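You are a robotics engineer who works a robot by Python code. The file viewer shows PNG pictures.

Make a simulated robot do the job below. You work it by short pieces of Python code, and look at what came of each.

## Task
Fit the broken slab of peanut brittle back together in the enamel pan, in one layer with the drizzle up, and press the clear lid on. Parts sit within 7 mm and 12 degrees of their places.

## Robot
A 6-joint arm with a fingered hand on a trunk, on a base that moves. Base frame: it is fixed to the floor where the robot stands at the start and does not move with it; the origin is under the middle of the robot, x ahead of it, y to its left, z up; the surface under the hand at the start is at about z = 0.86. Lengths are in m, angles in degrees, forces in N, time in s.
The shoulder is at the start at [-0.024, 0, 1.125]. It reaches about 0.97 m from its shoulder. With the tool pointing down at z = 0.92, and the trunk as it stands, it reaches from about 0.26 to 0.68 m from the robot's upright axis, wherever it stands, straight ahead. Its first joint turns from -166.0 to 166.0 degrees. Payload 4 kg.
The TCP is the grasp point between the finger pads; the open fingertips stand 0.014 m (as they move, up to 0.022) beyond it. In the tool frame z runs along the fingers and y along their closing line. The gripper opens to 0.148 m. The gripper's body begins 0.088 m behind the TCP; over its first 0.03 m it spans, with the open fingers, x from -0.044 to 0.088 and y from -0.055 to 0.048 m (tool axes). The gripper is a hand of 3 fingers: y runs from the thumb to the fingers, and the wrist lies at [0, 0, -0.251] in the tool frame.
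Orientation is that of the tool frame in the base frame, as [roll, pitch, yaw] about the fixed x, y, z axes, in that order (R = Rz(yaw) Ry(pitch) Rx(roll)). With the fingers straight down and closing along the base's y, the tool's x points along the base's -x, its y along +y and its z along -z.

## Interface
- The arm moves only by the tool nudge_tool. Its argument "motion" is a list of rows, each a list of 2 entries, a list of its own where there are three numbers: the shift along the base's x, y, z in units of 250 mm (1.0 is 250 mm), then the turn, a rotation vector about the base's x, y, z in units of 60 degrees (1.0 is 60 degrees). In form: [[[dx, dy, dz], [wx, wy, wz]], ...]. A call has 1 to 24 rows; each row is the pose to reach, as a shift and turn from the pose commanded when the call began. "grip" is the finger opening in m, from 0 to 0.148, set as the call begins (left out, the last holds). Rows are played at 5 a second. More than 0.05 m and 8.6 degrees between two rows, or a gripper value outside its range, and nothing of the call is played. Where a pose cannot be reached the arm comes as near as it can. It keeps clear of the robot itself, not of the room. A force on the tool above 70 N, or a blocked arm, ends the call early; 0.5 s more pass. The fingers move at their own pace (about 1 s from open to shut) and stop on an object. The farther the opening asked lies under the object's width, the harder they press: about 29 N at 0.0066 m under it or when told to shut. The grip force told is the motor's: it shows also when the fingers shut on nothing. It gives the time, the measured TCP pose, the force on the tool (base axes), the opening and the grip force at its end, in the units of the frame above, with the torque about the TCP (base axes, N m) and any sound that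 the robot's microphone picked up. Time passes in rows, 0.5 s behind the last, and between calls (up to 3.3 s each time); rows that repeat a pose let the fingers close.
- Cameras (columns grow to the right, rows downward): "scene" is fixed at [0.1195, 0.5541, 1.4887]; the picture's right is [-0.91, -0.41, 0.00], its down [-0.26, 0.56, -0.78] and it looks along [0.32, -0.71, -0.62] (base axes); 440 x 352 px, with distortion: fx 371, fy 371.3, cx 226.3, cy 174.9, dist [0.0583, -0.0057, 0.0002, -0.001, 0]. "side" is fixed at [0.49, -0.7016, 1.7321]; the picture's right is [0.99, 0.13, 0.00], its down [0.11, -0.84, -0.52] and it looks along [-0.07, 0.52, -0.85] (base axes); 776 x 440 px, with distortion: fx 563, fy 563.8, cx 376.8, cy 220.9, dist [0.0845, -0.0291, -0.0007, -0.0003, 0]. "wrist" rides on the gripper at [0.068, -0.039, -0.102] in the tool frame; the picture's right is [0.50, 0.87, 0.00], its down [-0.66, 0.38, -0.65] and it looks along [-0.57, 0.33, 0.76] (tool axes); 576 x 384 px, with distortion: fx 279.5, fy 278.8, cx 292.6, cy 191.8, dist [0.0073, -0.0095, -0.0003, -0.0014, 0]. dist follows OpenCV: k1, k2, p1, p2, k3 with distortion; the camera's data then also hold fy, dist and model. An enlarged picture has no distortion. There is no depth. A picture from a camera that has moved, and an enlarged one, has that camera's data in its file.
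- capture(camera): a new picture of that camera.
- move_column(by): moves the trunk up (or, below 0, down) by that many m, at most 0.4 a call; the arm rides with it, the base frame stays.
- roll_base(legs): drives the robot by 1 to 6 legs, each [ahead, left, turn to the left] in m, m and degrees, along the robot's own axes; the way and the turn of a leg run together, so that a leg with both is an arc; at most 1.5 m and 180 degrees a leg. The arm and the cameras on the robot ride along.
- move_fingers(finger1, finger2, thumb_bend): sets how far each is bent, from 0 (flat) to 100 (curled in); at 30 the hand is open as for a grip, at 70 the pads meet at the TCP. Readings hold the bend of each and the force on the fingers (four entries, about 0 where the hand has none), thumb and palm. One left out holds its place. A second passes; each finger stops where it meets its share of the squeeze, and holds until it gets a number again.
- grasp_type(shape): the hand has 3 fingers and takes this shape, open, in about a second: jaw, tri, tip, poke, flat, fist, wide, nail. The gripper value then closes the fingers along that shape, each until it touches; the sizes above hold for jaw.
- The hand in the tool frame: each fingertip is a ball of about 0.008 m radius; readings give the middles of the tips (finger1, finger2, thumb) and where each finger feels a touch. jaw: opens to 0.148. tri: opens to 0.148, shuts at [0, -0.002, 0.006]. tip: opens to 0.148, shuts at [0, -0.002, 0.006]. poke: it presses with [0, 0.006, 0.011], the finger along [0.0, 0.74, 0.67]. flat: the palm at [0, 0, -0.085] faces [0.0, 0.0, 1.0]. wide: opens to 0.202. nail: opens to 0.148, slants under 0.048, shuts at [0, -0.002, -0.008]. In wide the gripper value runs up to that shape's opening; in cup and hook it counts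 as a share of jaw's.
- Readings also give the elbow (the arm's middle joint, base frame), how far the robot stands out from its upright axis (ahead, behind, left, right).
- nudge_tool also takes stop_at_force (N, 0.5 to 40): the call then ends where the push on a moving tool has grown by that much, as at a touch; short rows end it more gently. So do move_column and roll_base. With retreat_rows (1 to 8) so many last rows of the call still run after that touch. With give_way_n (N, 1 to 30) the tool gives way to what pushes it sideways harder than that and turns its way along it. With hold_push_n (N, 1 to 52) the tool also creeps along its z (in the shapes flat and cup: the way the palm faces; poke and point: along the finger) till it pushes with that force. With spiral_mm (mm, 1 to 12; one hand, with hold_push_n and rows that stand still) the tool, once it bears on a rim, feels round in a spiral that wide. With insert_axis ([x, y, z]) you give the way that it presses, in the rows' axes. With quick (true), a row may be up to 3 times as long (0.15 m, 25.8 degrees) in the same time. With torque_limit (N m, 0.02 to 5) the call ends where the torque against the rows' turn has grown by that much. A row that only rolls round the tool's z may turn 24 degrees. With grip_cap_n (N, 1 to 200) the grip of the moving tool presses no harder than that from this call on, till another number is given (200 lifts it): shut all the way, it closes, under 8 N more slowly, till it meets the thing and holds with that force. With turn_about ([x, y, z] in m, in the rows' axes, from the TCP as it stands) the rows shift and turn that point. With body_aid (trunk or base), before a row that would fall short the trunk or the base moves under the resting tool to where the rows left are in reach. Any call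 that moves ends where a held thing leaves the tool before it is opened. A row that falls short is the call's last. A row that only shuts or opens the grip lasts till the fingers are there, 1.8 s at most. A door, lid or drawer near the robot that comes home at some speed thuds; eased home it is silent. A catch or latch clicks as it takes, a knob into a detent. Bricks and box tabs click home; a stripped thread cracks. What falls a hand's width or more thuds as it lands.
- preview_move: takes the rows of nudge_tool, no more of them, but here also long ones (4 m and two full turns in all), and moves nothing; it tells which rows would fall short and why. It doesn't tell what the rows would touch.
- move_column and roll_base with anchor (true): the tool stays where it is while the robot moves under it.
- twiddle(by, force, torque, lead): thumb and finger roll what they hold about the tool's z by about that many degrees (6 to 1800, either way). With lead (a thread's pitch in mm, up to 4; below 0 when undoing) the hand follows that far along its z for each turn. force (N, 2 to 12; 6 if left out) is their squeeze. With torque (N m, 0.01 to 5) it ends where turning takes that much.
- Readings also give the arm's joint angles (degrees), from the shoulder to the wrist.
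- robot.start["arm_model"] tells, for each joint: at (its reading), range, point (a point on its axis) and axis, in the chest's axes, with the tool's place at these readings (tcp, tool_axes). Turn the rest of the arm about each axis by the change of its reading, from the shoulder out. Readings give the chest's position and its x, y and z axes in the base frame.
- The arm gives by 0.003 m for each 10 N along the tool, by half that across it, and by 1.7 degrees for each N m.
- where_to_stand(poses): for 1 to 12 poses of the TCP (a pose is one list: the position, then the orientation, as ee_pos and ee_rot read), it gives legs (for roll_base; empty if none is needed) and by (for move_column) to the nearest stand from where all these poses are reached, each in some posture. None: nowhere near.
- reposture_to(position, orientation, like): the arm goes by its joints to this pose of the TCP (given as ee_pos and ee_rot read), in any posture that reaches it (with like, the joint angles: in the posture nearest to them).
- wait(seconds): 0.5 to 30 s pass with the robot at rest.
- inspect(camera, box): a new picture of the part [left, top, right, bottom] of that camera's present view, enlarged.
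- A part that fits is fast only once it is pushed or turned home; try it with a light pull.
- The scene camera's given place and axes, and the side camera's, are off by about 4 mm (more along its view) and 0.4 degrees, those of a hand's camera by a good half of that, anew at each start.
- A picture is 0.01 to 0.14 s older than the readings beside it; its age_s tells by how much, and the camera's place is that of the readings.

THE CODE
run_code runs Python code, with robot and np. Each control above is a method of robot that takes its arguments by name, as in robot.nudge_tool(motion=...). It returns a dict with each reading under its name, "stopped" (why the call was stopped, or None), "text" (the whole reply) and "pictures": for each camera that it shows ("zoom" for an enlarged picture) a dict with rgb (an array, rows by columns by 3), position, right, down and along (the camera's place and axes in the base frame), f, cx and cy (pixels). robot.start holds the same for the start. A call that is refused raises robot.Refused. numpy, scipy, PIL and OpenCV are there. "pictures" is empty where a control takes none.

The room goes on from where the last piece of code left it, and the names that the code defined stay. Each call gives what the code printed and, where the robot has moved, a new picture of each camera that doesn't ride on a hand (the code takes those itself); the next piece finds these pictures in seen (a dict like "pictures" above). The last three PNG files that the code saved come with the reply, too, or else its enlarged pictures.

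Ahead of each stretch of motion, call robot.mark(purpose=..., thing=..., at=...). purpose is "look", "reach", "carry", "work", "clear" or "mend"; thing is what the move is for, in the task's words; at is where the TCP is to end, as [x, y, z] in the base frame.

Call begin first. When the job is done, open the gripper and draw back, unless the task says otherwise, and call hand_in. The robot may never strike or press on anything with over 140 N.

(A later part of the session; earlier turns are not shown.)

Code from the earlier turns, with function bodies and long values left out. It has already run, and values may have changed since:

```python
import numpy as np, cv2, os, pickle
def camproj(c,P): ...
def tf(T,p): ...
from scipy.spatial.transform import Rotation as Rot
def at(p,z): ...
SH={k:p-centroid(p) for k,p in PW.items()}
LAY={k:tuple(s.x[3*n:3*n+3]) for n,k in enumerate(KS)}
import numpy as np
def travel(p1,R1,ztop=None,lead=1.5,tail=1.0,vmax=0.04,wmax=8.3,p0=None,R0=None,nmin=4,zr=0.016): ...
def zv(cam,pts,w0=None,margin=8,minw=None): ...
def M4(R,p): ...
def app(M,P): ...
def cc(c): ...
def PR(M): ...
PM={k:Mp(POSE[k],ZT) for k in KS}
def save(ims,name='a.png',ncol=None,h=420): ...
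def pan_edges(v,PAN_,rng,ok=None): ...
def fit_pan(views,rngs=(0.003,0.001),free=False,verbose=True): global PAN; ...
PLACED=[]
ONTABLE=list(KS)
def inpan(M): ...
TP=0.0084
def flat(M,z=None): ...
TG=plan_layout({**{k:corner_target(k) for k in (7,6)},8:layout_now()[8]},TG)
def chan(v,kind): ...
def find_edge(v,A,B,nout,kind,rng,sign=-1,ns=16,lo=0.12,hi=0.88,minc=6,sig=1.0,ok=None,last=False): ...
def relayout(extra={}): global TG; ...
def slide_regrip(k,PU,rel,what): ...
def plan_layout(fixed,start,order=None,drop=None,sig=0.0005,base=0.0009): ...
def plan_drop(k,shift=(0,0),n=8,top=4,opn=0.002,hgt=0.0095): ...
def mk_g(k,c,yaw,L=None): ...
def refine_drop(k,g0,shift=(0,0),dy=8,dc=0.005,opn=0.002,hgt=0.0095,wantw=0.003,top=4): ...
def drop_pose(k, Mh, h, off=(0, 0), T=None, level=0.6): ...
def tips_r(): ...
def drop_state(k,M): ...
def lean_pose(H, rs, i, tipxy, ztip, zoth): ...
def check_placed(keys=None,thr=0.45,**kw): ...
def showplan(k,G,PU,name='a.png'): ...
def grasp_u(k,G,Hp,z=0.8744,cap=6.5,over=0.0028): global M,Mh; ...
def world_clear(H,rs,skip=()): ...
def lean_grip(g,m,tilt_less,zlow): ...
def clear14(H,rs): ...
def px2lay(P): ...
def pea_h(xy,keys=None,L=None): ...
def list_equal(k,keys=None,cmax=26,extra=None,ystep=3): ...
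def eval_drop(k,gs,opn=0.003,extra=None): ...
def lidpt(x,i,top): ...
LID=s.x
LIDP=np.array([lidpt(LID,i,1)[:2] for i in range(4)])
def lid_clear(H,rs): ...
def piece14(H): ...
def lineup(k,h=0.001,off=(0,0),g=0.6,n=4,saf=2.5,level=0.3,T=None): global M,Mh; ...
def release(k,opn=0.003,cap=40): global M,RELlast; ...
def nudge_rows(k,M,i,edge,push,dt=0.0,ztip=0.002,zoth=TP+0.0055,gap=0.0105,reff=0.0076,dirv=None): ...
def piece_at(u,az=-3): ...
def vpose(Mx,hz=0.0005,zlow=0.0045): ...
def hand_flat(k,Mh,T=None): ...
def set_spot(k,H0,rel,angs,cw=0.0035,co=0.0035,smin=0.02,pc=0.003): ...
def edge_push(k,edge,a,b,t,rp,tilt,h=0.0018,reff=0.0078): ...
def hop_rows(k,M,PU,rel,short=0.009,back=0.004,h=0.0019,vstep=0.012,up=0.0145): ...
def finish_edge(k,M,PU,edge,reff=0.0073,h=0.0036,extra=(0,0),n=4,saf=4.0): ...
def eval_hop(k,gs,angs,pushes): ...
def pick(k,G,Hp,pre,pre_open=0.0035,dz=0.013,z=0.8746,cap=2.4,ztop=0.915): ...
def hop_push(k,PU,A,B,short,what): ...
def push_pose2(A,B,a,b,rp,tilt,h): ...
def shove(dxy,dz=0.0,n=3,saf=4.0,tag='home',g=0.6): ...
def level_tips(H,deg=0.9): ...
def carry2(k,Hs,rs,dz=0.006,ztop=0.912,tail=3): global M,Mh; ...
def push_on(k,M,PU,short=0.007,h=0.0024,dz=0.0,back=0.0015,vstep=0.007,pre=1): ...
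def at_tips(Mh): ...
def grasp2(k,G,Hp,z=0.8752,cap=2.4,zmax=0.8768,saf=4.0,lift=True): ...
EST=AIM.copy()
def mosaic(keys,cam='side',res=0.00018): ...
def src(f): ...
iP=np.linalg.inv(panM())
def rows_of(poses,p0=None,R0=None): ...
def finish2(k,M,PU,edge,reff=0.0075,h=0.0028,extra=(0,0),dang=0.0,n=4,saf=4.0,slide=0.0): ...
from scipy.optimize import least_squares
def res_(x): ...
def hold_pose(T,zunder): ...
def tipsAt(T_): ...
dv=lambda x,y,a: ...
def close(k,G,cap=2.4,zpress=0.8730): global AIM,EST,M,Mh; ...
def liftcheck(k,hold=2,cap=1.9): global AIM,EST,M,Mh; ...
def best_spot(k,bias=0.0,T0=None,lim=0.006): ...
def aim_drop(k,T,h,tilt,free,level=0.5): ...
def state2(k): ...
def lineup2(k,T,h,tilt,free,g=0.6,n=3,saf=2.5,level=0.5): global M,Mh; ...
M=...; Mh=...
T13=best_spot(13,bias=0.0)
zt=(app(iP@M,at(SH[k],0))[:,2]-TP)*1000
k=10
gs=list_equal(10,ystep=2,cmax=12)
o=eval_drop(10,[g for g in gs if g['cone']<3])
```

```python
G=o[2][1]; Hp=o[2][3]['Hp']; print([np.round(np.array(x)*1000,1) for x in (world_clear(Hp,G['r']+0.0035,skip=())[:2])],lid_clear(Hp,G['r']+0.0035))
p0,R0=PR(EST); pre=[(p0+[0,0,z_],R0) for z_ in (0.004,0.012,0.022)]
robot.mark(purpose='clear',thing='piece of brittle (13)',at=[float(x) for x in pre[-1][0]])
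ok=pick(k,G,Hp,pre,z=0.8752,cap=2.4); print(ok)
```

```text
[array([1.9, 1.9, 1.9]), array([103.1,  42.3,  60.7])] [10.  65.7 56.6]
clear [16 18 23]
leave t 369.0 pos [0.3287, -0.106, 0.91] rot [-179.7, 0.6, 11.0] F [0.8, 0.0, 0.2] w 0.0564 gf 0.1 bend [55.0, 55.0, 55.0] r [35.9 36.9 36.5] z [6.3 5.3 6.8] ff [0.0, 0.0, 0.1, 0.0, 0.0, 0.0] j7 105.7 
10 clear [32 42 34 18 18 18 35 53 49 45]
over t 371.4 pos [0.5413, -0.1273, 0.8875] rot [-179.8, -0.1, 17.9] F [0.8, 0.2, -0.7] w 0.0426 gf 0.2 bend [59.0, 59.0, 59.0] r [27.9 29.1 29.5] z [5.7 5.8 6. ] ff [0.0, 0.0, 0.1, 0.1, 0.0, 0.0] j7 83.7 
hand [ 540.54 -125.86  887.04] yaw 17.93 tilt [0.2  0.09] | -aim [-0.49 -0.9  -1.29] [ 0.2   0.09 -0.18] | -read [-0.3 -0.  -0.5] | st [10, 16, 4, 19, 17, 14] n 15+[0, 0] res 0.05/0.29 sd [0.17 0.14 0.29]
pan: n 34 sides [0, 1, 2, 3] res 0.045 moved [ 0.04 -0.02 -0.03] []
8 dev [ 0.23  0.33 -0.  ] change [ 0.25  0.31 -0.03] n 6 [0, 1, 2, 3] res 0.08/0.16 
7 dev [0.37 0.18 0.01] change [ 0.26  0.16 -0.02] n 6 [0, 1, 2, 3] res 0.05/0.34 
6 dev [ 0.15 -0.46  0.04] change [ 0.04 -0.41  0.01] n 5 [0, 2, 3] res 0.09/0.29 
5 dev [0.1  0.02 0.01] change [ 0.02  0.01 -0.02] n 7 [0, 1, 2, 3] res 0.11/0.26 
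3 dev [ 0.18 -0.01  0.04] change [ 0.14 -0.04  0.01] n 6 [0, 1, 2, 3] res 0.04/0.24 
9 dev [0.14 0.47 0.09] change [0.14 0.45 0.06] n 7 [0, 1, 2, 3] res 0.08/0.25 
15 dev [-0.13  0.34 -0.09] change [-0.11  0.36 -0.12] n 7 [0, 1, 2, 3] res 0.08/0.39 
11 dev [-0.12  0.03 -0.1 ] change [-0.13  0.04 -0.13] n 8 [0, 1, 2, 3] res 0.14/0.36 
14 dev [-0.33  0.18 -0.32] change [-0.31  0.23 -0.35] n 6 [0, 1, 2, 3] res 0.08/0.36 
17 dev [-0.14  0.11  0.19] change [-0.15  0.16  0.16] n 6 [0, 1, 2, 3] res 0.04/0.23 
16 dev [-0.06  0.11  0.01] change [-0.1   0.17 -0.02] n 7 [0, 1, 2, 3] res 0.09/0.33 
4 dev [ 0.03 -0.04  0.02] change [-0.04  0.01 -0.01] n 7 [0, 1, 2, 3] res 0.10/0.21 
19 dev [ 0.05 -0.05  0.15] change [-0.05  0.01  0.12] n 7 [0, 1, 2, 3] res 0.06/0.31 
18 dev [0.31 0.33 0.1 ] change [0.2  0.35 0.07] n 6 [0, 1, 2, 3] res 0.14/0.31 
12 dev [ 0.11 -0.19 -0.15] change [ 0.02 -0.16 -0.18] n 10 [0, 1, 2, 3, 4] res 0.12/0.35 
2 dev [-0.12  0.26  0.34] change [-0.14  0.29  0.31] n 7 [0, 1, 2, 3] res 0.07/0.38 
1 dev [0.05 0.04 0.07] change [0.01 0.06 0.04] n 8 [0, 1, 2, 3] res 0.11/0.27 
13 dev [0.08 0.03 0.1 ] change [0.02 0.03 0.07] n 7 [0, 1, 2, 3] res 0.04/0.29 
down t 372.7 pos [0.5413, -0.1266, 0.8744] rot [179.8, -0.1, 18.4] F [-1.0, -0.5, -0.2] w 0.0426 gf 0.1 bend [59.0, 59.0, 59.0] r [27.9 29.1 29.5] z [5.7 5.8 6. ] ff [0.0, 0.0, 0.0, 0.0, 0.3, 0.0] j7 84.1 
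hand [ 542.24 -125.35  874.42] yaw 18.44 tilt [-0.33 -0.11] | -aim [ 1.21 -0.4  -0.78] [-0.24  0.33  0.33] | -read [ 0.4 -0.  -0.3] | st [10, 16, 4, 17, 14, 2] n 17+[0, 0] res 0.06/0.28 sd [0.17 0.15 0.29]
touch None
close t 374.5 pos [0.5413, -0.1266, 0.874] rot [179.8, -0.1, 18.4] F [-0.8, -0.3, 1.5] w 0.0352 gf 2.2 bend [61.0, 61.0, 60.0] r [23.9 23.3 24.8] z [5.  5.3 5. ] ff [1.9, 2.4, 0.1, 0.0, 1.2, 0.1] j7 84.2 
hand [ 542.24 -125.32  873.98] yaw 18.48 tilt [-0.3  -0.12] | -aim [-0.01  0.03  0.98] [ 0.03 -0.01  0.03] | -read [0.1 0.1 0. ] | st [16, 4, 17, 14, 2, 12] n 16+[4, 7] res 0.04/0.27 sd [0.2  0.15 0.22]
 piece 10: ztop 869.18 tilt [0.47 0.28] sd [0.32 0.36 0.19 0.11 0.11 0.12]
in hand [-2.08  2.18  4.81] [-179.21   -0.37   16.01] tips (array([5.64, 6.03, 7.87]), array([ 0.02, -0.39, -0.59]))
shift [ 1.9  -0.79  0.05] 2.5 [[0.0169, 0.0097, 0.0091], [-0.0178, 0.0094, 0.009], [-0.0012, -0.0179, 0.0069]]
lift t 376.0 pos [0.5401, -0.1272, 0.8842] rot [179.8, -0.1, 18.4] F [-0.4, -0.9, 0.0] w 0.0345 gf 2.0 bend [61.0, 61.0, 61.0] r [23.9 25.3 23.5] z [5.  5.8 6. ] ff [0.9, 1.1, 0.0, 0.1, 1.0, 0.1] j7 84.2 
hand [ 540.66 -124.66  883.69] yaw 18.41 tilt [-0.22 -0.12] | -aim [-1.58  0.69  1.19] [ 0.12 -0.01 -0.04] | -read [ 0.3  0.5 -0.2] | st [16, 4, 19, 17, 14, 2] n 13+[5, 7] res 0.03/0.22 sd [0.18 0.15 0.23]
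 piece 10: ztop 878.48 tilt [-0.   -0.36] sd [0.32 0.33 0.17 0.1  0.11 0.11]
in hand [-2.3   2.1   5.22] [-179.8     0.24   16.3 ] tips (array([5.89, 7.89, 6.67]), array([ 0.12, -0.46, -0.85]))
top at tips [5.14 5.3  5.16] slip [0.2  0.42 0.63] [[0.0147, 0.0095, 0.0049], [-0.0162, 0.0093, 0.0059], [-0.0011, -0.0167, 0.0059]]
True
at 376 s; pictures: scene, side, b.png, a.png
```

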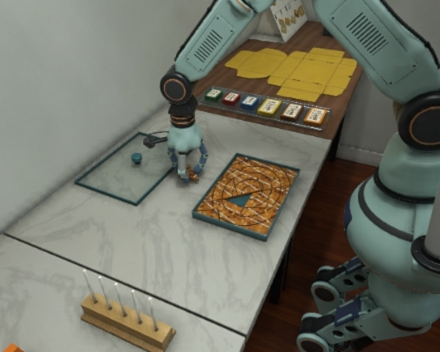

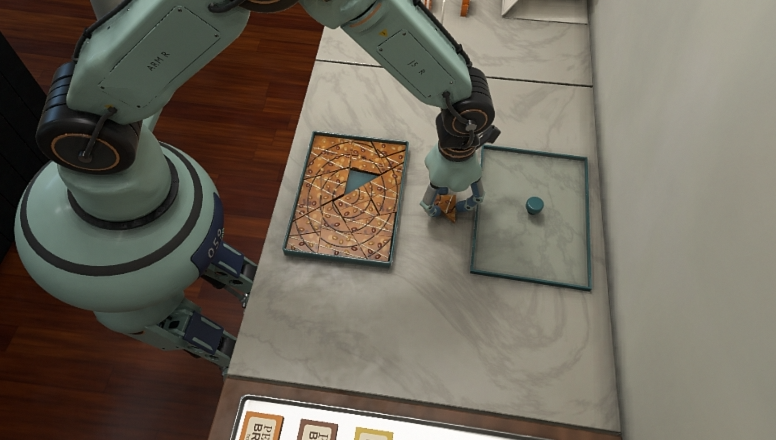

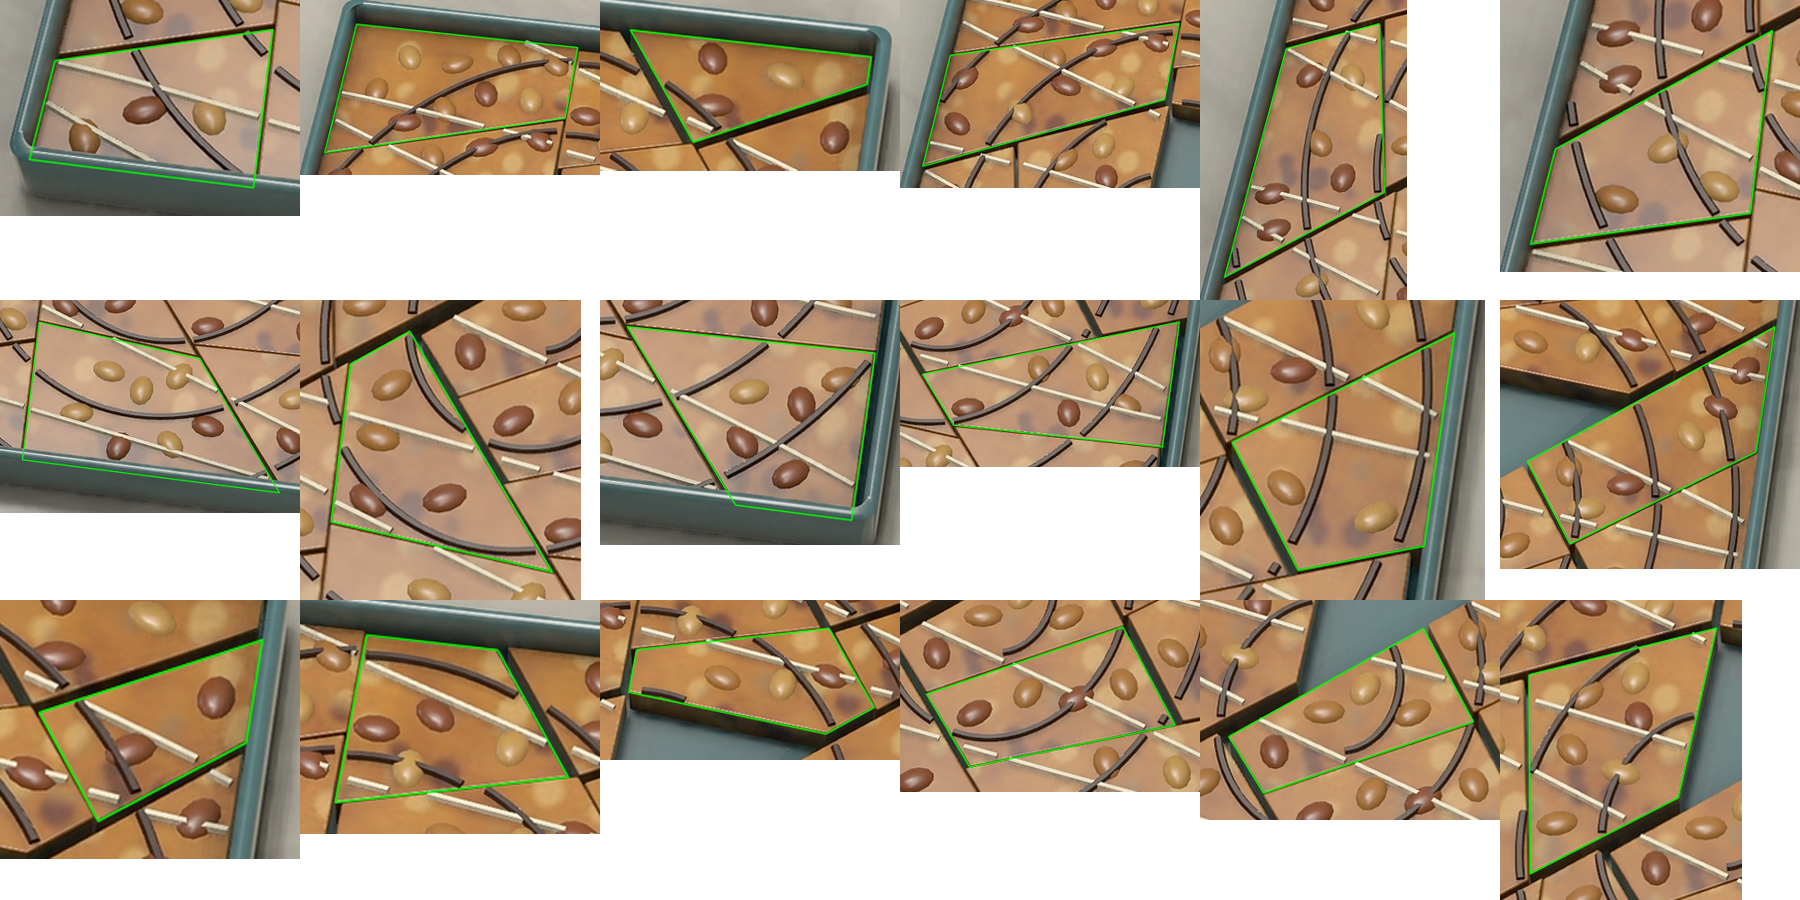

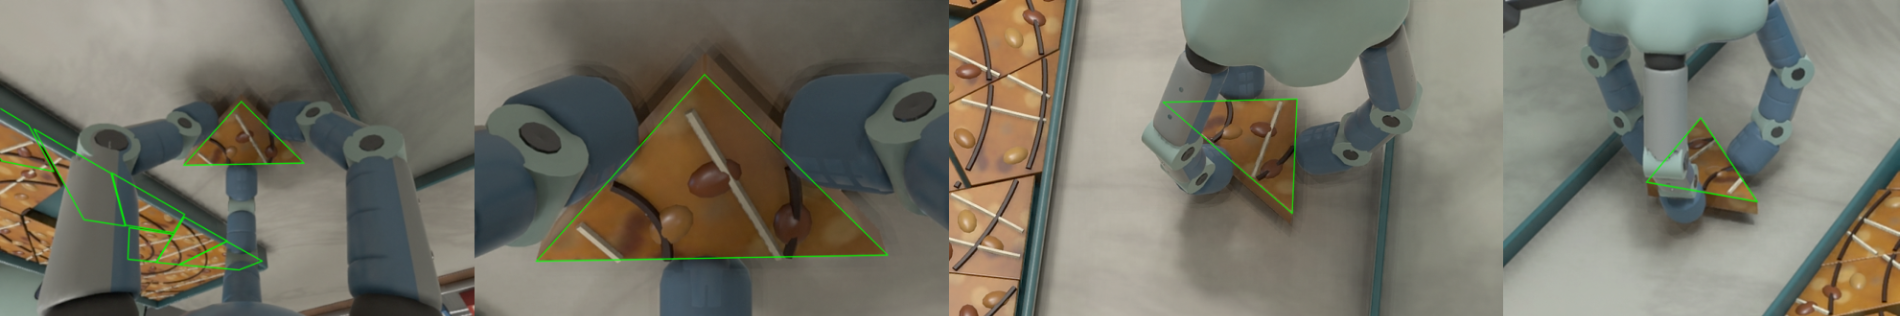

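```python
T10=best_spot(10,bias=0.2); Hs=drop_pose(k,Mh,0.003,T=T10); p1,R1=PR(Hs); p0,R0=PR(EST)
path=travel(p1+[0,0,0.003],R1,ztop=0.906,lead=1.0,tail=2.5,p0=p0,R0=R0,zr=0.011)
print(len(path)); tx=robot.preview_move(motion=rows_of(path,p0,R0))['text']; print(tx[:100])
if tx.startswith('every'):
    okc=carry2(k,Hs,tips_r(),dz=0.003,ztop=0.906,tail=2.5); print(okc)
    if okc: state2(k)
```

```text
spot [ 0.25 -0.2  -0.08] {5: np.float64(5.1), 4: np.float64(1.95), 12: np.float64(1.98), 1: np.float64(2.51), 13: np.float64(1.97)}
15
every row is in reach
fingertips at the last pose, as now bent (base frame): [[0.382, -0.066, 0.888]
15 clear [44 40 27 12 10  9  9  9 10 10 21 35 42 42 42]
carry t 379.4 pos [0.3734, -0.0898, 0.8946] rot [179.9, 0.1, 100.2] F [0.8, -0.3, -0.2] w 0.0353 gf 1.9 bend [61.0, 61.0, 61.0] r [23.9 24.6 23.4] z [5.  4.8 5.6] ff [0.8, 1.0, 0.1, 0.0, 0.6, 0.1] j7 17.7 
hand [372.94 -86.95 894.56] yaw 100.30 tilt [-0.05 -0.09] | -aim [0.26 0.18 1.96] [0.11 0.02 0.15] | -read [0.2 0.6 0.4] | st [12, 13, 1, 4, 18, 5] n 23+[3, 5] res 0.07/0.32 sd [0.06 0.09 0.1 ]
 piece 10: ztop 889.24 tilt [-0.46 -0.21] sd [0.49 0.5  0.25 0.1  0.18 0.19]
in hand [-2.39  1.99  5.33] [179.83  -0.39  16.66] tips (array([6.02, 7.17, 6.51]), array([ 0.48,  0.37, -0.23]))
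[-0.37 -0.16  0.25] ({4: np.float64(1.9), 12: np.float64(1.88), 1: np.float64(2.46), 13: np.float64(2.14)}, {})
True
dev [-0.37 -0.16  0.25] under [7.9 7.6 8.1] tips [7.6 7.6 7.5] gaps at underside {4: 1.8, 12: 1.91, 1: 2.36, 13: 2.24} at_tips [5.45 5.22 5.36] [[0.0139, 0.0096, 0.0049], [-0.0158, 0.0079, 0.005], [-0.0016, -0.0169, 0.0065]]
at 379 s; pictures: scene, side, a.png
```

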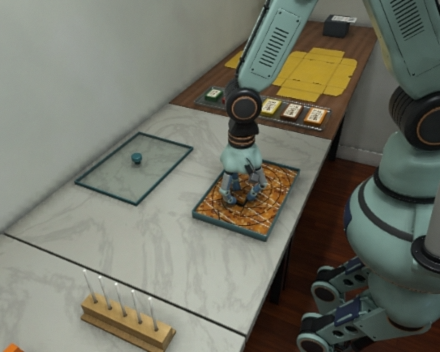

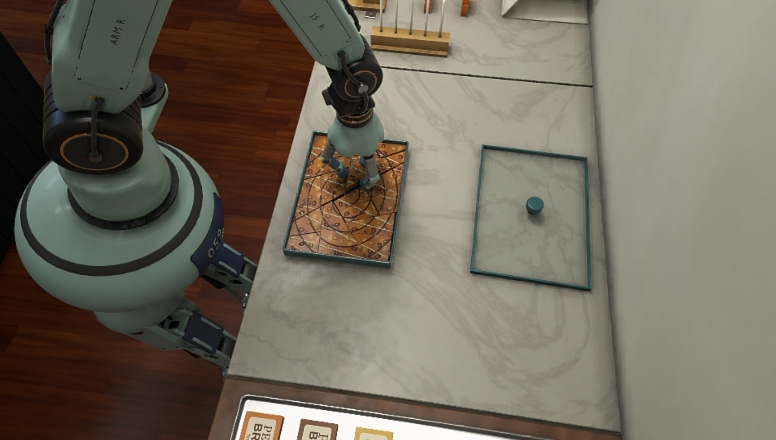

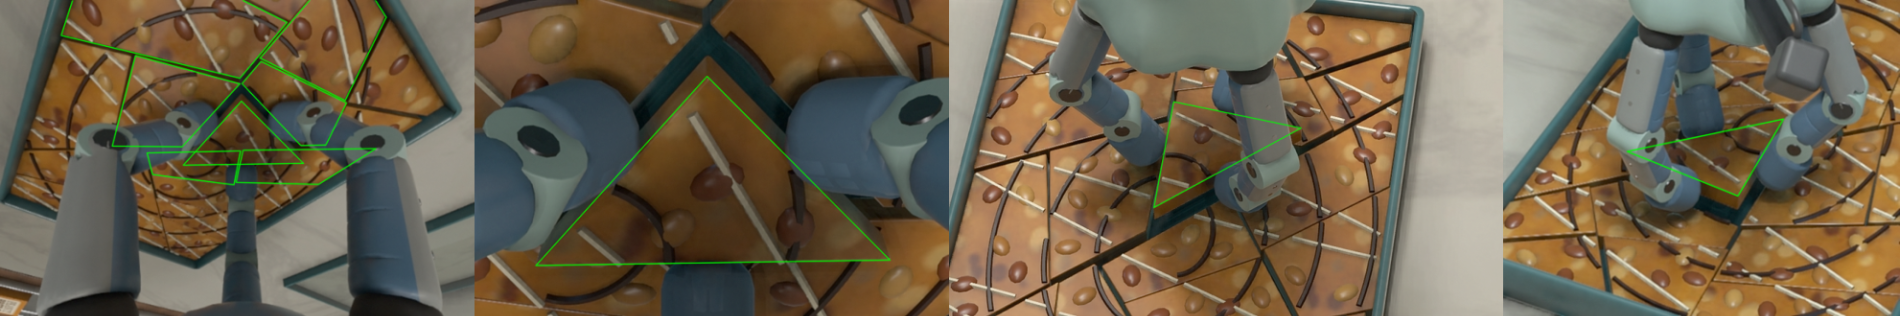

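```python
gmin=lineup2(10,T10,0.0020,0,[],n=4,level=0.5,g=0.7)
und=(app(iP@M,at(SH[k],-TP))[:,2]-TP).max()
if gmin>1.4 and und<0.0036:
    release(k,0.004); zt=(app(iP@M,at(SH[k],0))[:,2]-TP)*1000; print(np.round(zt,1))
```

```text
aim under [2.3 2.3 2.5]
line up t 380.6 pos [0.3725, -0.0888, 0.8889] rot [-179.9, -0.4, 100.2] F [0.5, 0.0, 0.0] w 0.0353 gf 1.4 bend [61.0, 61.0, 61.0] r [23.9 24.6 23.4] z [5.  4.8 5.6] ff [0.7, 1.1, 0.0, 0.1, 0.8, 0.1] j7 16.3 
hand [372.05 -87.15 889.52] yaw 100.23 tilt [0.42 0.1 ] | -aim [-0.72 -0.11  0.43] [ 0.22  0.04 -0.24] | -read [0.1 0.3 0.4] | st [12, 13, 1, 4, 18, 5] n 23+[3, 4] res 0.05/0.37 sd [0.06 0.08 0.1 ]
 piece 10: ztop 883.98 tilt [-0.51  0.13] sd [0.41 0.46 0.22 0.09 0.15 0.18]
in hand [-2.36  1.91  5.52] [179.93  -0.93  16.34] tips (array([5.99, 7.22, 6.44]), array([ 0.92,  0.45, -0.12]))
dev [ 0.62 -0.01  0.51] under [2.4 2.4 2.9] tips [2.7 2.4 2.5] gaps at underside {4: 2.38, 12: 2.15, 1: 2.93, 13: 1.11} at_tips [5.81 5.34 5.5 ] [[0.0155, 0.0102, 0.0054], [-0.0161, 0.008, 0.0054], [0.0, -0.017, 0.006]]
at 381 s; pictures: scene, side, a.png
```

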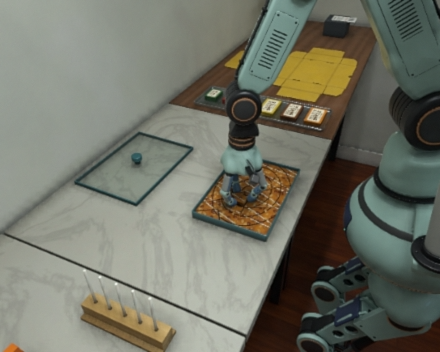

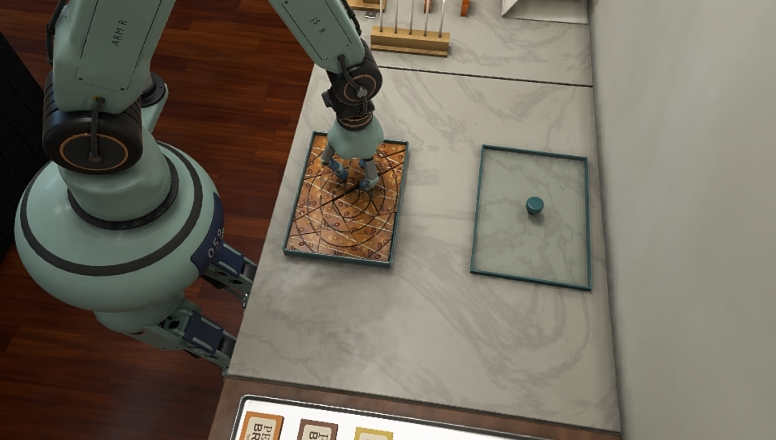

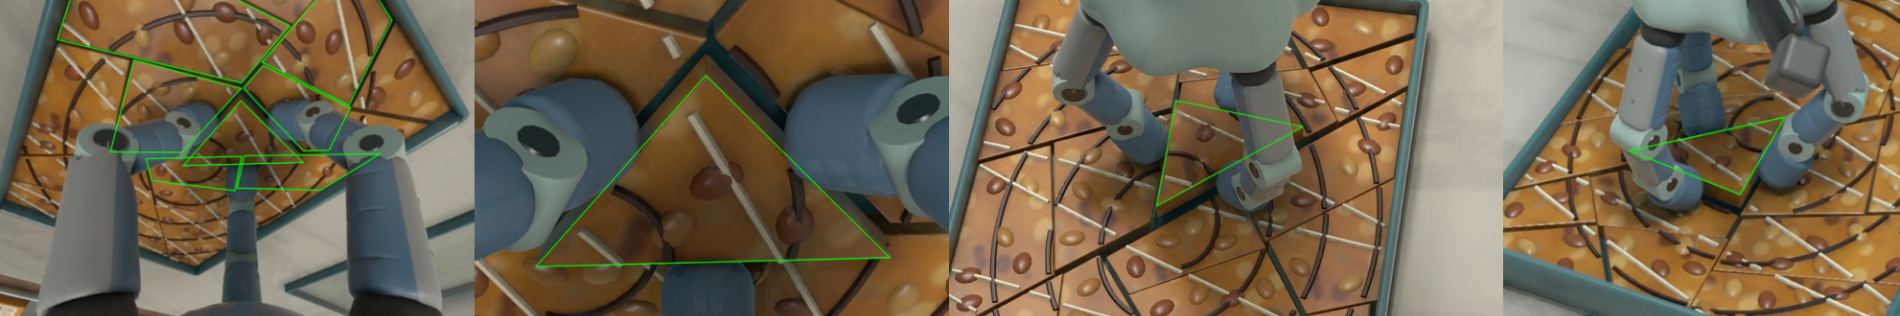

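```python
gmin=lineup2(10,T10,0.0018,0,[],n=2,level=0.7,g=0.75)
und=(app(iP@M,at(SH[k],-TP))[:,2]-TP).max()
if gmin>1.35 and und<0.0036:
    release(k,0.004); zt=(app(iP@M,at(SH[k],0))[:,2]-TP)*1000; print(np.round(zt,1))
```

```text
aim under [2.  2.  2.2]
line up t 381.3 pos [0.3731, -0.0898, 0.8891] rot [-179.9, -0.4, 100.2] F [-1.0, -0.6, 0.0] w 0.0353 gf 1.9 bend [61.0, 61.0, 61.0] r [23.9 24.6 24.5] z [5.  4.8 6.1] ff [0.7, 1.5, 0.0, 0.0, 0.9, 0.1] j7 16.1 
hand [373.39 -87.64 888.53] yaw 100.31 tilt [0.47 0.1 ] | -aim [ 0.53 -0.57 -0.47] [-0.18  0.12  0.16] | -read [ 0.5 -0.1 -0.6] | st [12, 13, 1, 4, 18, 5] n 23+[3, 5] res 0.05/0.37 sd [0.06 0.08 0.1 ]
 piece 10: ztop 883.03 tilt [-0.79 -0.14] sd [0.39 0.43 0.2  0.09 0.15 0.18]
in hand [-2.31  1.89  5.48] [179.63  -1.22  16.34] tips (array([5.94, 7.28, 7.43]), array([ 0.99,  0.25, -0.56]))
dev [-0.7   0.41  0.59] under [1.5 1.3 2.1] tips [1.7 1.4 1.5] gaps at underside {4: 1.13, 12: 2.41, 1: 1.68, 13: 2.44} at_tips [5.86 5.19 5.54] [[0.0146, 0.0112, 0.0054], [-0.0176, 0.0093, 0.0084], [-0.0013, -0.017, 0.006]]
at 381 s; pictures: scene, side, a.png
```

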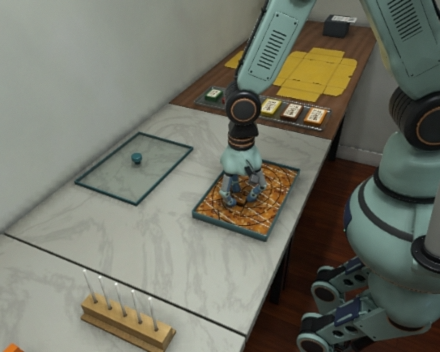

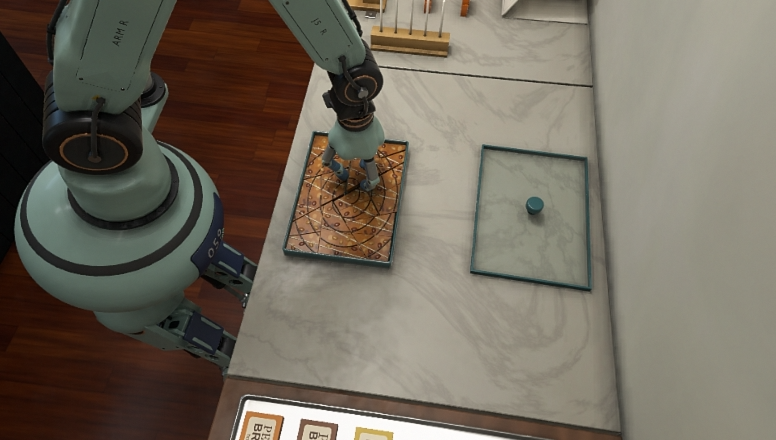

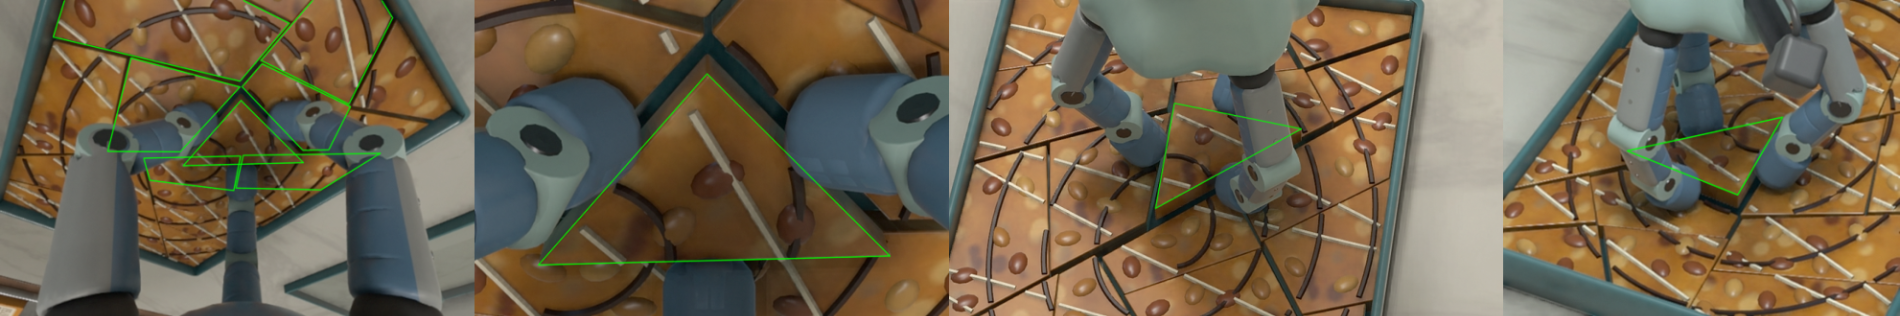

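```python
release(k,0.004); zt=(app(iP@M,at(SH[k],0))[:,2]-TP)*1000; print(np.round(zt,1))
```

```text
release t 382.1 pos [0.3731, -0.0898, 0.8893] rot [-179.9, -0.4, 100.2] F [-0.2, 1.0, 0.1] w 0.0398 gf 0.1 bend [60.0, 60.0, 59.0] r [26.5 26.3 27.2] z [5.1 4.6 6. ] ff [0.0, 0.3, 0.0, 0.1, 0.0, 0.0] j7 16.2 
hand [373.4  -87.65 888.56] yaw 100.29 tilt [0.46 0.1 ] | -aim [ 0.02 -0.02  0.03] [-0.01  0.01 -0.02] | -read [ 0.4 -0.  -0.7] | st [12, 1, 13, 4, 18, 5] n 26+[3, 6] res 0.07/0.32 sd [0.05 0.08 0.09]
 piece 10: ztop 873.20 tilt [0.19 0.38] sd [0.34 0.38 0.19 0.08 0.11 0.13]
[ 1.24 -1.56  0.27] moved [ 1.94 -1.97 -0.32] ({5: np.float64(3.13), 12: np.float64(0.68), 13: np.float64(0.51)}, {}) [None, [-0.0225, 0.0134, 0.0147], None]
[0.  0.4 0.2]
at 382 s; pictures: scene, side, a.png
```

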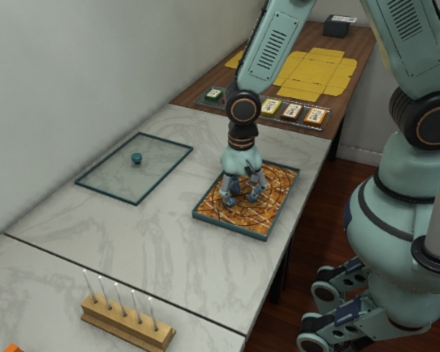

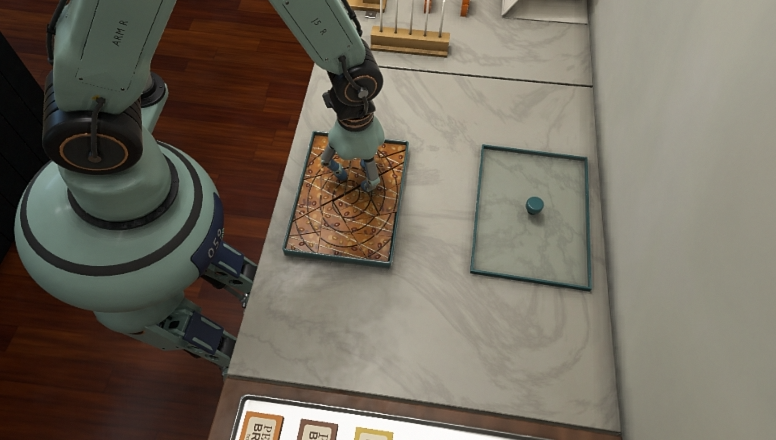

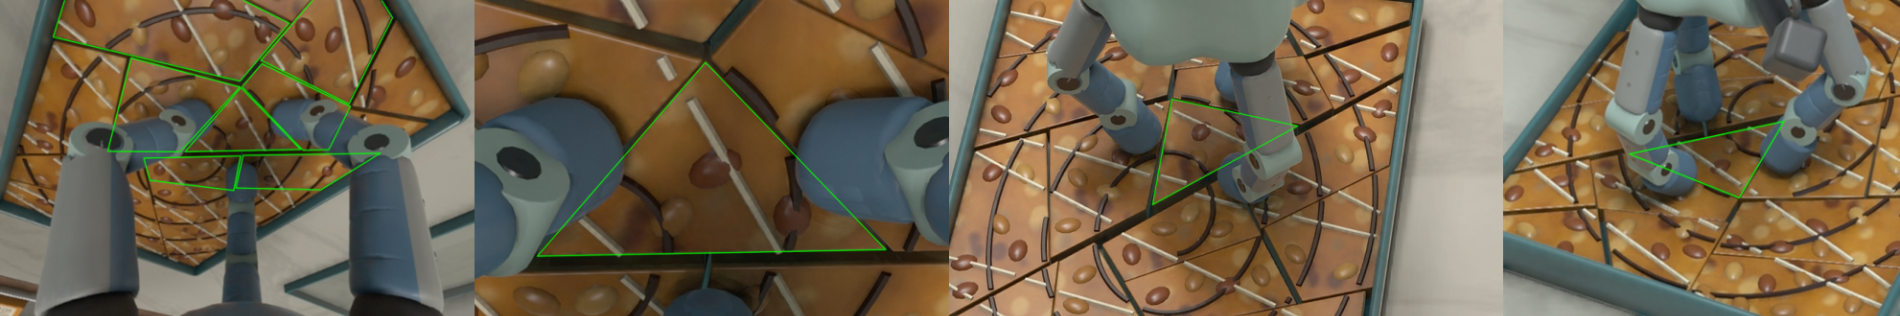

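```python
PM[k]=flat(M); PLACED.append(k); 
if 10 in ONTABLE: ONTABLE.remove(10)
for o_ in PLACED:
    T=inpan(PM[o_]); dv_=(np.array(T[1:])-LAY[o_][1:])*1000; vv=np.linalg.norm(tf(T,SH[o_])-tf(LAY[o_],SH[o_]),axis=1).max()*1000
    print(o_,np.round(dv_,1),round(np.linalg.norm(dv_),1),round((np.degrees(T[0]-LAY[o_][0])+180)%360-180,1),'worst corner',round(vv,1))
print(LID,LIDP); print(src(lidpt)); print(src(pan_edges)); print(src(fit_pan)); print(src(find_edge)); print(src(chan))
kb=np.array([[0.696+a,-0.118+b,z_] for a in (-0.03,0.03) for b in (-0.03,0.03) for z_ in (0.86,0.915)])
vk1=zv('side',kb); vk2=zv('scene',kb); save([vk1['rgb'],vk2['rgb']],'a.png',h=600)
cs=[]
for c_ in LIDP:
    b_=np.array([[c_[0]+a,c_[1]+b,z_] for a in (-0.02,0.02) for b in (-0.02,0.02) for z_ in (0.86,0.875)]); cs.append(zv('side',b_)['rgb'])
save(cs,'b.png',h=330)
```

```text
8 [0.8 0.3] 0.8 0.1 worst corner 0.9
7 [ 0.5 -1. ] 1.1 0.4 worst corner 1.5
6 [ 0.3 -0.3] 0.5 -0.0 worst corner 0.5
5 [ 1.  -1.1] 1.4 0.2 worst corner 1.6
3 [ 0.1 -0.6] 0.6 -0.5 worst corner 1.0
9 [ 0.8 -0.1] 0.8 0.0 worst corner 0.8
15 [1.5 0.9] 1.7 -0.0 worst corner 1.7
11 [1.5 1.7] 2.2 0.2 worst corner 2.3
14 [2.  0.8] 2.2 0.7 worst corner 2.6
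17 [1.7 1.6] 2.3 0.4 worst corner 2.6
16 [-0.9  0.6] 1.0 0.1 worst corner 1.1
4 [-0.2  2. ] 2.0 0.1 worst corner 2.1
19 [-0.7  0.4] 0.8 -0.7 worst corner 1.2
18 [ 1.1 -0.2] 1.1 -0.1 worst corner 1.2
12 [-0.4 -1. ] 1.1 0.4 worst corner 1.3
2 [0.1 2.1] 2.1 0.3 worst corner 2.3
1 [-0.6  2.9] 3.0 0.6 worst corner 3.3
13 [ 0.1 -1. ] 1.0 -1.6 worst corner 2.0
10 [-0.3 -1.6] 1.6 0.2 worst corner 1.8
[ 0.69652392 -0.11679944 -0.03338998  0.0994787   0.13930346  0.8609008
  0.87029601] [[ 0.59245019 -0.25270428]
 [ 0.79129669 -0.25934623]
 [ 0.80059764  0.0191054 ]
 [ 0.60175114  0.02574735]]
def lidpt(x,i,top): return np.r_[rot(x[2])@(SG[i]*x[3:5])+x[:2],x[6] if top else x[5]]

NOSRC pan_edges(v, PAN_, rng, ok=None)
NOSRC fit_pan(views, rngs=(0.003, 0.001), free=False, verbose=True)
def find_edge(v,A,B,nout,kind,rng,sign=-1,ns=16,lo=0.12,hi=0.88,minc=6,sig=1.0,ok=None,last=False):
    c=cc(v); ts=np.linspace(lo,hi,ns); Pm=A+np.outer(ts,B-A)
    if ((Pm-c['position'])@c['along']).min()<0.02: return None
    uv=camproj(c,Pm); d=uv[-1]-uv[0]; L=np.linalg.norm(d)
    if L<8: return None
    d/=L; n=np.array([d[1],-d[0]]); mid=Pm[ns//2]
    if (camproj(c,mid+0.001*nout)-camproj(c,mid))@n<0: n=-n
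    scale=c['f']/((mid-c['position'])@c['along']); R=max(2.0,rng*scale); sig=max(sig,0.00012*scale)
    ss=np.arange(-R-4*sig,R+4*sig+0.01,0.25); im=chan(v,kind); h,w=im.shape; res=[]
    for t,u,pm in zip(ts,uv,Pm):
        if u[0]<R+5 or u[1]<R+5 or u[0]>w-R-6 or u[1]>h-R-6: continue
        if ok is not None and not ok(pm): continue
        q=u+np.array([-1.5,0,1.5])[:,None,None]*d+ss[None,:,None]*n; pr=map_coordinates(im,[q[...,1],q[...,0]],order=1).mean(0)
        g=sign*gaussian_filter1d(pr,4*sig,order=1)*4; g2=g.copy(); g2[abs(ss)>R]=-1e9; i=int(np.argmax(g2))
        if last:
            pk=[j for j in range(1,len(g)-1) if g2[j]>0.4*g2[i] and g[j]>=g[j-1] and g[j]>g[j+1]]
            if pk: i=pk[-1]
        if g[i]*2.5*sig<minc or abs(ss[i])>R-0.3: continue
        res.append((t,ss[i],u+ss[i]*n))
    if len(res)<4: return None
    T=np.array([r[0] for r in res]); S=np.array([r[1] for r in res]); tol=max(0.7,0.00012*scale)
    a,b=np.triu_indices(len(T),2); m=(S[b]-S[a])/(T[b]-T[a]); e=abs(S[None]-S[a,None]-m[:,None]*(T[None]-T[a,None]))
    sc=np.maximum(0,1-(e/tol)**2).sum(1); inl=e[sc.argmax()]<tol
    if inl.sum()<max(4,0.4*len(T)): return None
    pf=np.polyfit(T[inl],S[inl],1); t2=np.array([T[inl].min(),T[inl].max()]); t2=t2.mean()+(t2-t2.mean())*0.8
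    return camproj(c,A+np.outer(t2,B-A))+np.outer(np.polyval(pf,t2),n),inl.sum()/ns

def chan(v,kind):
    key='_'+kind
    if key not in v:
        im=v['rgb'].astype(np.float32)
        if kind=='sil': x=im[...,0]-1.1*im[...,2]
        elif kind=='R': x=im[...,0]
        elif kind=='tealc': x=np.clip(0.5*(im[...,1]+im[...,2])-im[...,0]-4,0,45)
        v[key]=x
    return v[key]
at 382 s; pictures: a.png, b.png
```

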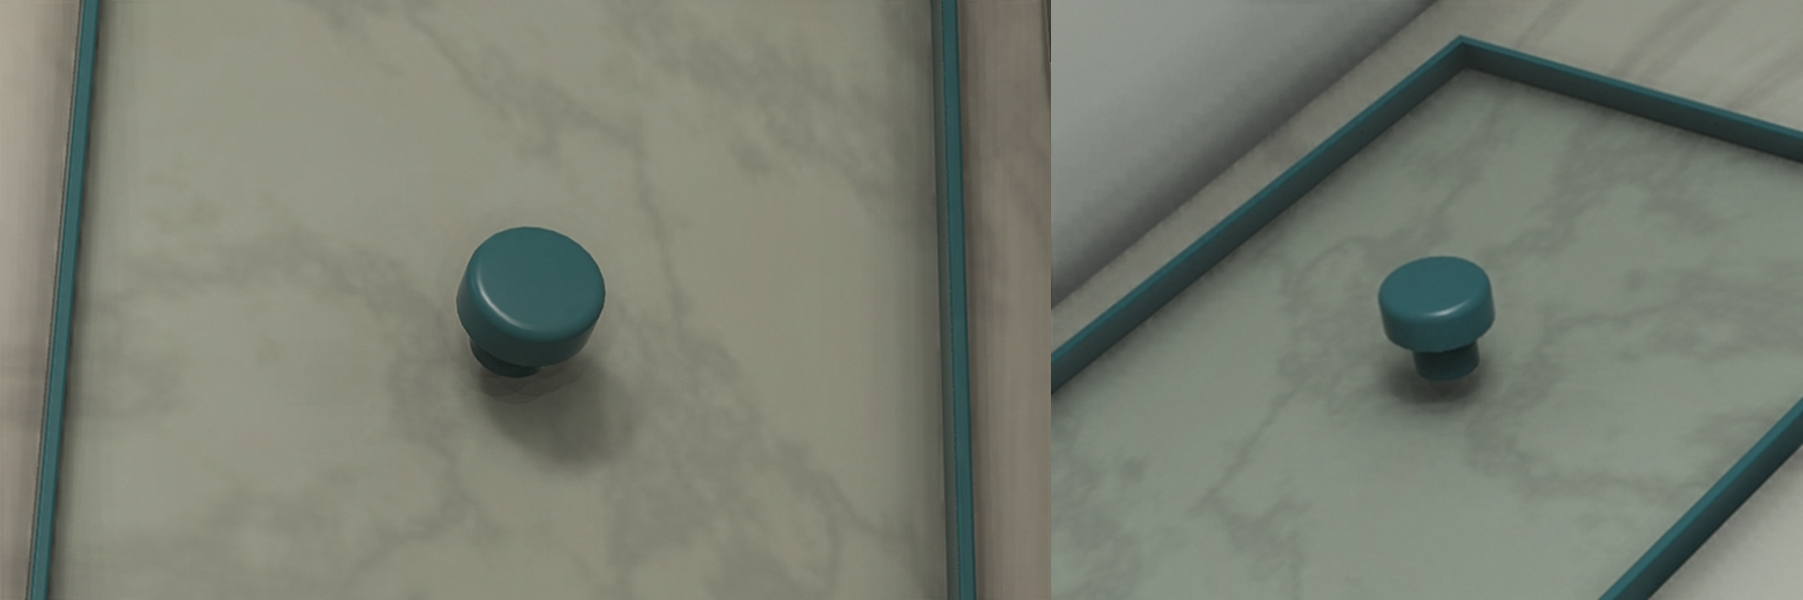

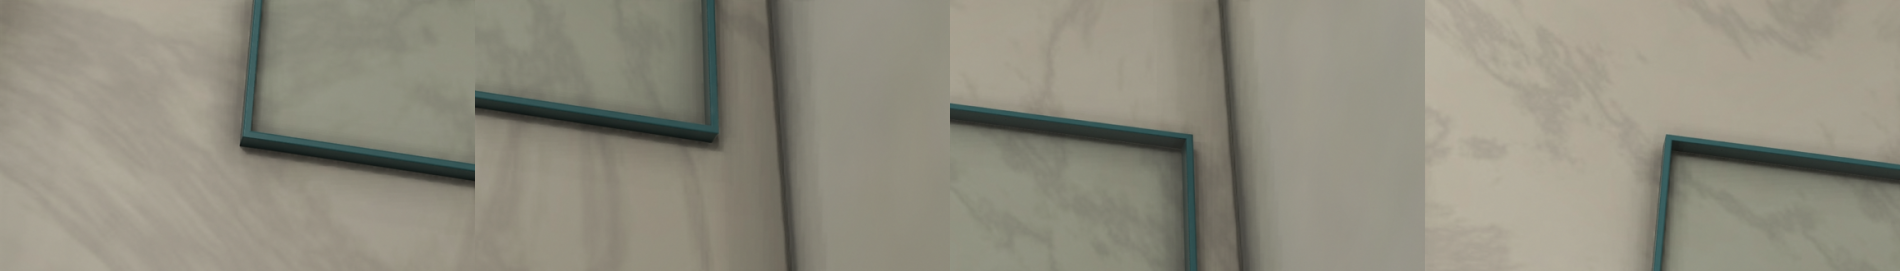

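```python
def knob_mask(v,ctr):
    im=v['rgb'].astype(float); x=(0.5*(im[...,1]+im[...,2])-im[...,0])/(im.sum(-1)/3+8); m=(x>0.27).astype(np.uint8)
    n_,lab=cv2.connectedComponents(m); u_=camproj(cc(v),np.array([ctr]))[0].round().astype(int); return lab==lab[u_[1],u_[0]]
an=np.linspace(0,2*np.pi,72,endpoint=False); Dd=np.c_[np.cos(an),np.sin(an)]
def knob_pts(x,zb=0.8703):
    cx,cy,R,z0,z1,rs_=x; f_=0.002
    return np.vstack([np.c_[cx+r_*np.cos(an),cy+r_*np.sin(an),np.full(72,z_)] for r_,z_ in ((R,z0+0.001),(R-0.001,z0),(R,z1-f_),(R-f_*0.3,z1-f_*0.3),(R-f_,z1),(rs_,zb))])
sup=[]
for v in (vk1,vk2):
    m=knob_mask(v,[0.696,-0.118,0.893]); yy,xx=np.nonzero(m); sup.append((np.c_[xx,yy]@Dd.T).max(0)+0.5)
def rk(x): return np.concatenate([(camproj(cc(v),knob_pts(x))@Dd.T).max(0)-s_ for v,s_ in zip((vk1,vk2),sup)])
sol=least_squares(rk,[0.696,-0.118,0.015,0.885,0.899,0.008],x_scale=0.001,loss='soft_l1'); KN=sol.x; print(np.round(KN*1000,1),np.round(np.abs(sol.fun).mean(),2))
ims=[]
for v in (vk1,vk2):
    im=cv2.resize(v['rgb'],None,fx=2,fy=2,interpolation=cv2.INTER_CUBIC); uv=camproj(cc(v),knob_pts(KN))*2+0.5
    for q_ in uv: cv2.circle(im,tuple(int(round(a)) for a in q_),1,(255,255,0),-1)
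    c_=uv.mean(0).astype(int); ims.append(im[c_[1]-150:c_[1]+150,c_[0]-150:c_[0]+150])
save(ims,'a.png',h=500)
```

```text
[ 696.5 -116.3   14.5  889.3  896.1    4.9] 2.04
at 382 s; pictures: a.png
```

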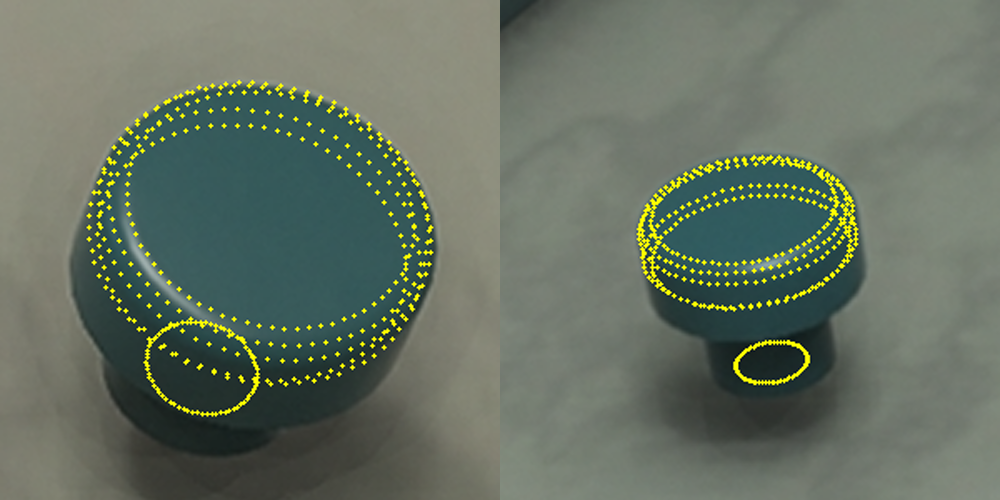

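```python
KN=np.array([0.6965,-0.1166,0.0149,0.8825,0.8963,0.0085]); ims=[]
for v in (vk1,vk2):
    im=cv2.resize(v['rgb'],None,fx=2,fy=2,interpolation=cv2.INTER_CUBIC); uv=camproj(cc(v),knob_pts(KN))*2+0.5
    for q_ in uv[::2]: cv2.circle(im,tuple(int(round(a)) for a in q_),1,(255,255,0),-1)
    c_=uv.mean(0).astype(int); ims.append(im[c_[1]-150:c_[1]+150,c_[0]-150:c_[0]+150])
save(ims,'b.png',h=400)
LD=dict(hx=0.09948,hy=0.1393,t=0.0033,h=0.0094)
ML0=M4(Rot.from_euler('z',LID[2]),[LID[0],LID[1],LID[6]])
SQ=np.array([[-1,-1],[1,-1],[1,1],[-1,1.]])
def lid_seg(i,inner,z,u0,u1,D=None):
    D=D or LD; h_=np.array([D['hx'],D['hy']])-(D['t'] if inner else 0); A,B=SQ[i]*h_,SQ[(i+1)%4]*h_
    return np.array([np.r_[A+(B-A)*u0,z],np.r_[A+(B-A)*u1,z]])
NS=np.array([[0,-1,0],[1,0,0],[0,1,0],[-1,0,0.]])
def lid_views(Ml,cams=('side','scene')):
    out=[]
    for cam in cams:
        for i in range(4):
            P_=app(Ml,np.vstack([lid_seg(i,False,0.004,-0.03,1.03),lid_seg(i,True,-0.014,-0.03,1.03)]))
            for hf in (0,1):
                Q=np.vstack([P_[[0,2]]+(P_[[1,3]]-P_[[0,2]])*u_ for u_ in (hf*0.5,hf*0.5+0.5)]); out.append((cam,i,hf,zv(cam,Q)))
    return out
def lid_edges(views,Ml,rng,topo):
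    E=[]
    for cam,i,hf,v in views:
        c=cc(v); nw=Ml[:3,:3]@NS[i]; mid=app(Ml,lid_seg(i,False,0,0.5,0.5))[0]; face=(c['position']-mid)@nw>0
        for inner in (False,True):
            top=(face==inner)
            if topo and not top: continue
            z_=0 if top else -LD['h']
            for j in (0,1):
                u0=0.04+0.46*hf+0.23*j; A,B=app(Ml,lid_seg(i,inner,z_,u0,u0+0.23))
                r_=find_edge(v,A,B,-nw if inner else nw,'tealc',rng,ns=14,lo=0.02,hi=0.98,minc=6)
                if r_ is not None and r_[1]>0.55: E.append((c,i,inner,top,r_[0],cam))
    return E
def lid_res(E,Ml,D):
    o_=[]
    for c,i,inner,top,uv,cam in E:
        P_=app(Ml,lid_seg(i,inner,0 if top else -D['h'],0,1,D)); a,b=camproj(c,P_); d_=(b-a)/np.linalg.norm(b-a); sc=c['f']/((P_.mean(0)-c['position'])@c['along'])
        o_.append(((uv-a)@np.array([d_[1],-d_[0]]))/sc*1000)
    return np.concatenate(o_)
def lid_fit(Ml,topo=True,rngs=(0.003,0.0012,0.0007),dims=False,views=None):
    views=views or lid_views(Ml); D=dict(LD)
    for rng in rngs:
        E=lid_edges(views,Ml,rng,topo); M0_=Ml.copy(); D0=dict(LD)
        def un(x): return M0_@M4(Rot.from_rotvec(x[3:6]*0.01),x[:3]*0.001),({kk:D0[kk]+x[6+j]*0.001 for j,kk in enumerate(('hx','hy','t','h'))} if dims else D0)
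        s_=least_squares(lambda x:np.r_[lid_res(E,*un(x)),x*0.01],np.zeros(10 if dims else 6),loss='cauchy',f_scale=0.2); Ml,D=un(s_.x)
        if dims: LD.update(D)
    rr=lid_res(E,Ml,D); cnt={(cam,i):0 for cam in('side','scene') for i in range(4)}
    for e_ in E: cnt[(e_[5],e_[1])]+=1
    print('lid n',list(cnt.values()),'res',np.round(np.median(abs(rr)),2),np.round(np.percentile(abs(rr),90),2),'pos',np.round(Ml[:3,3]*1000,2),'rpy',np.round(Rot.from_matrix(Ml[:3,:3]).as_euler('xyz',degrees=True),2))
    return Ml,views
ML1,vw=lid_fit(ML0,topo=False,dims=True,rngs=(0.0015,0.0008)); print(LD)
ML2,_=lid_fit(ML1,topo=True,views=vw,rngs=(0.0015,0.0008))
```

```text
lid n [4, 4, 4, 8, 4, 4, 6, 8] res 0.07 0.17 pos [ 696.71 -116.69  870.97] rpy [ 0.03 -0.01 -1.94]
{'hx': np.float64(0.09890198244800025), 'hy': np.float64(0.13891693806306593), 't': np.float64(0.002409361346559711), 'h': np.float64(0.01032672809278125)}
lid n [4, 4, 4, 4, 4, 4, 4, 4] res 0.05 0.12 pos [ 696.69 -116.67  870.99] rpy [ 0.02 -0.   -1.95]
at 382 s; pictures: b.png
```

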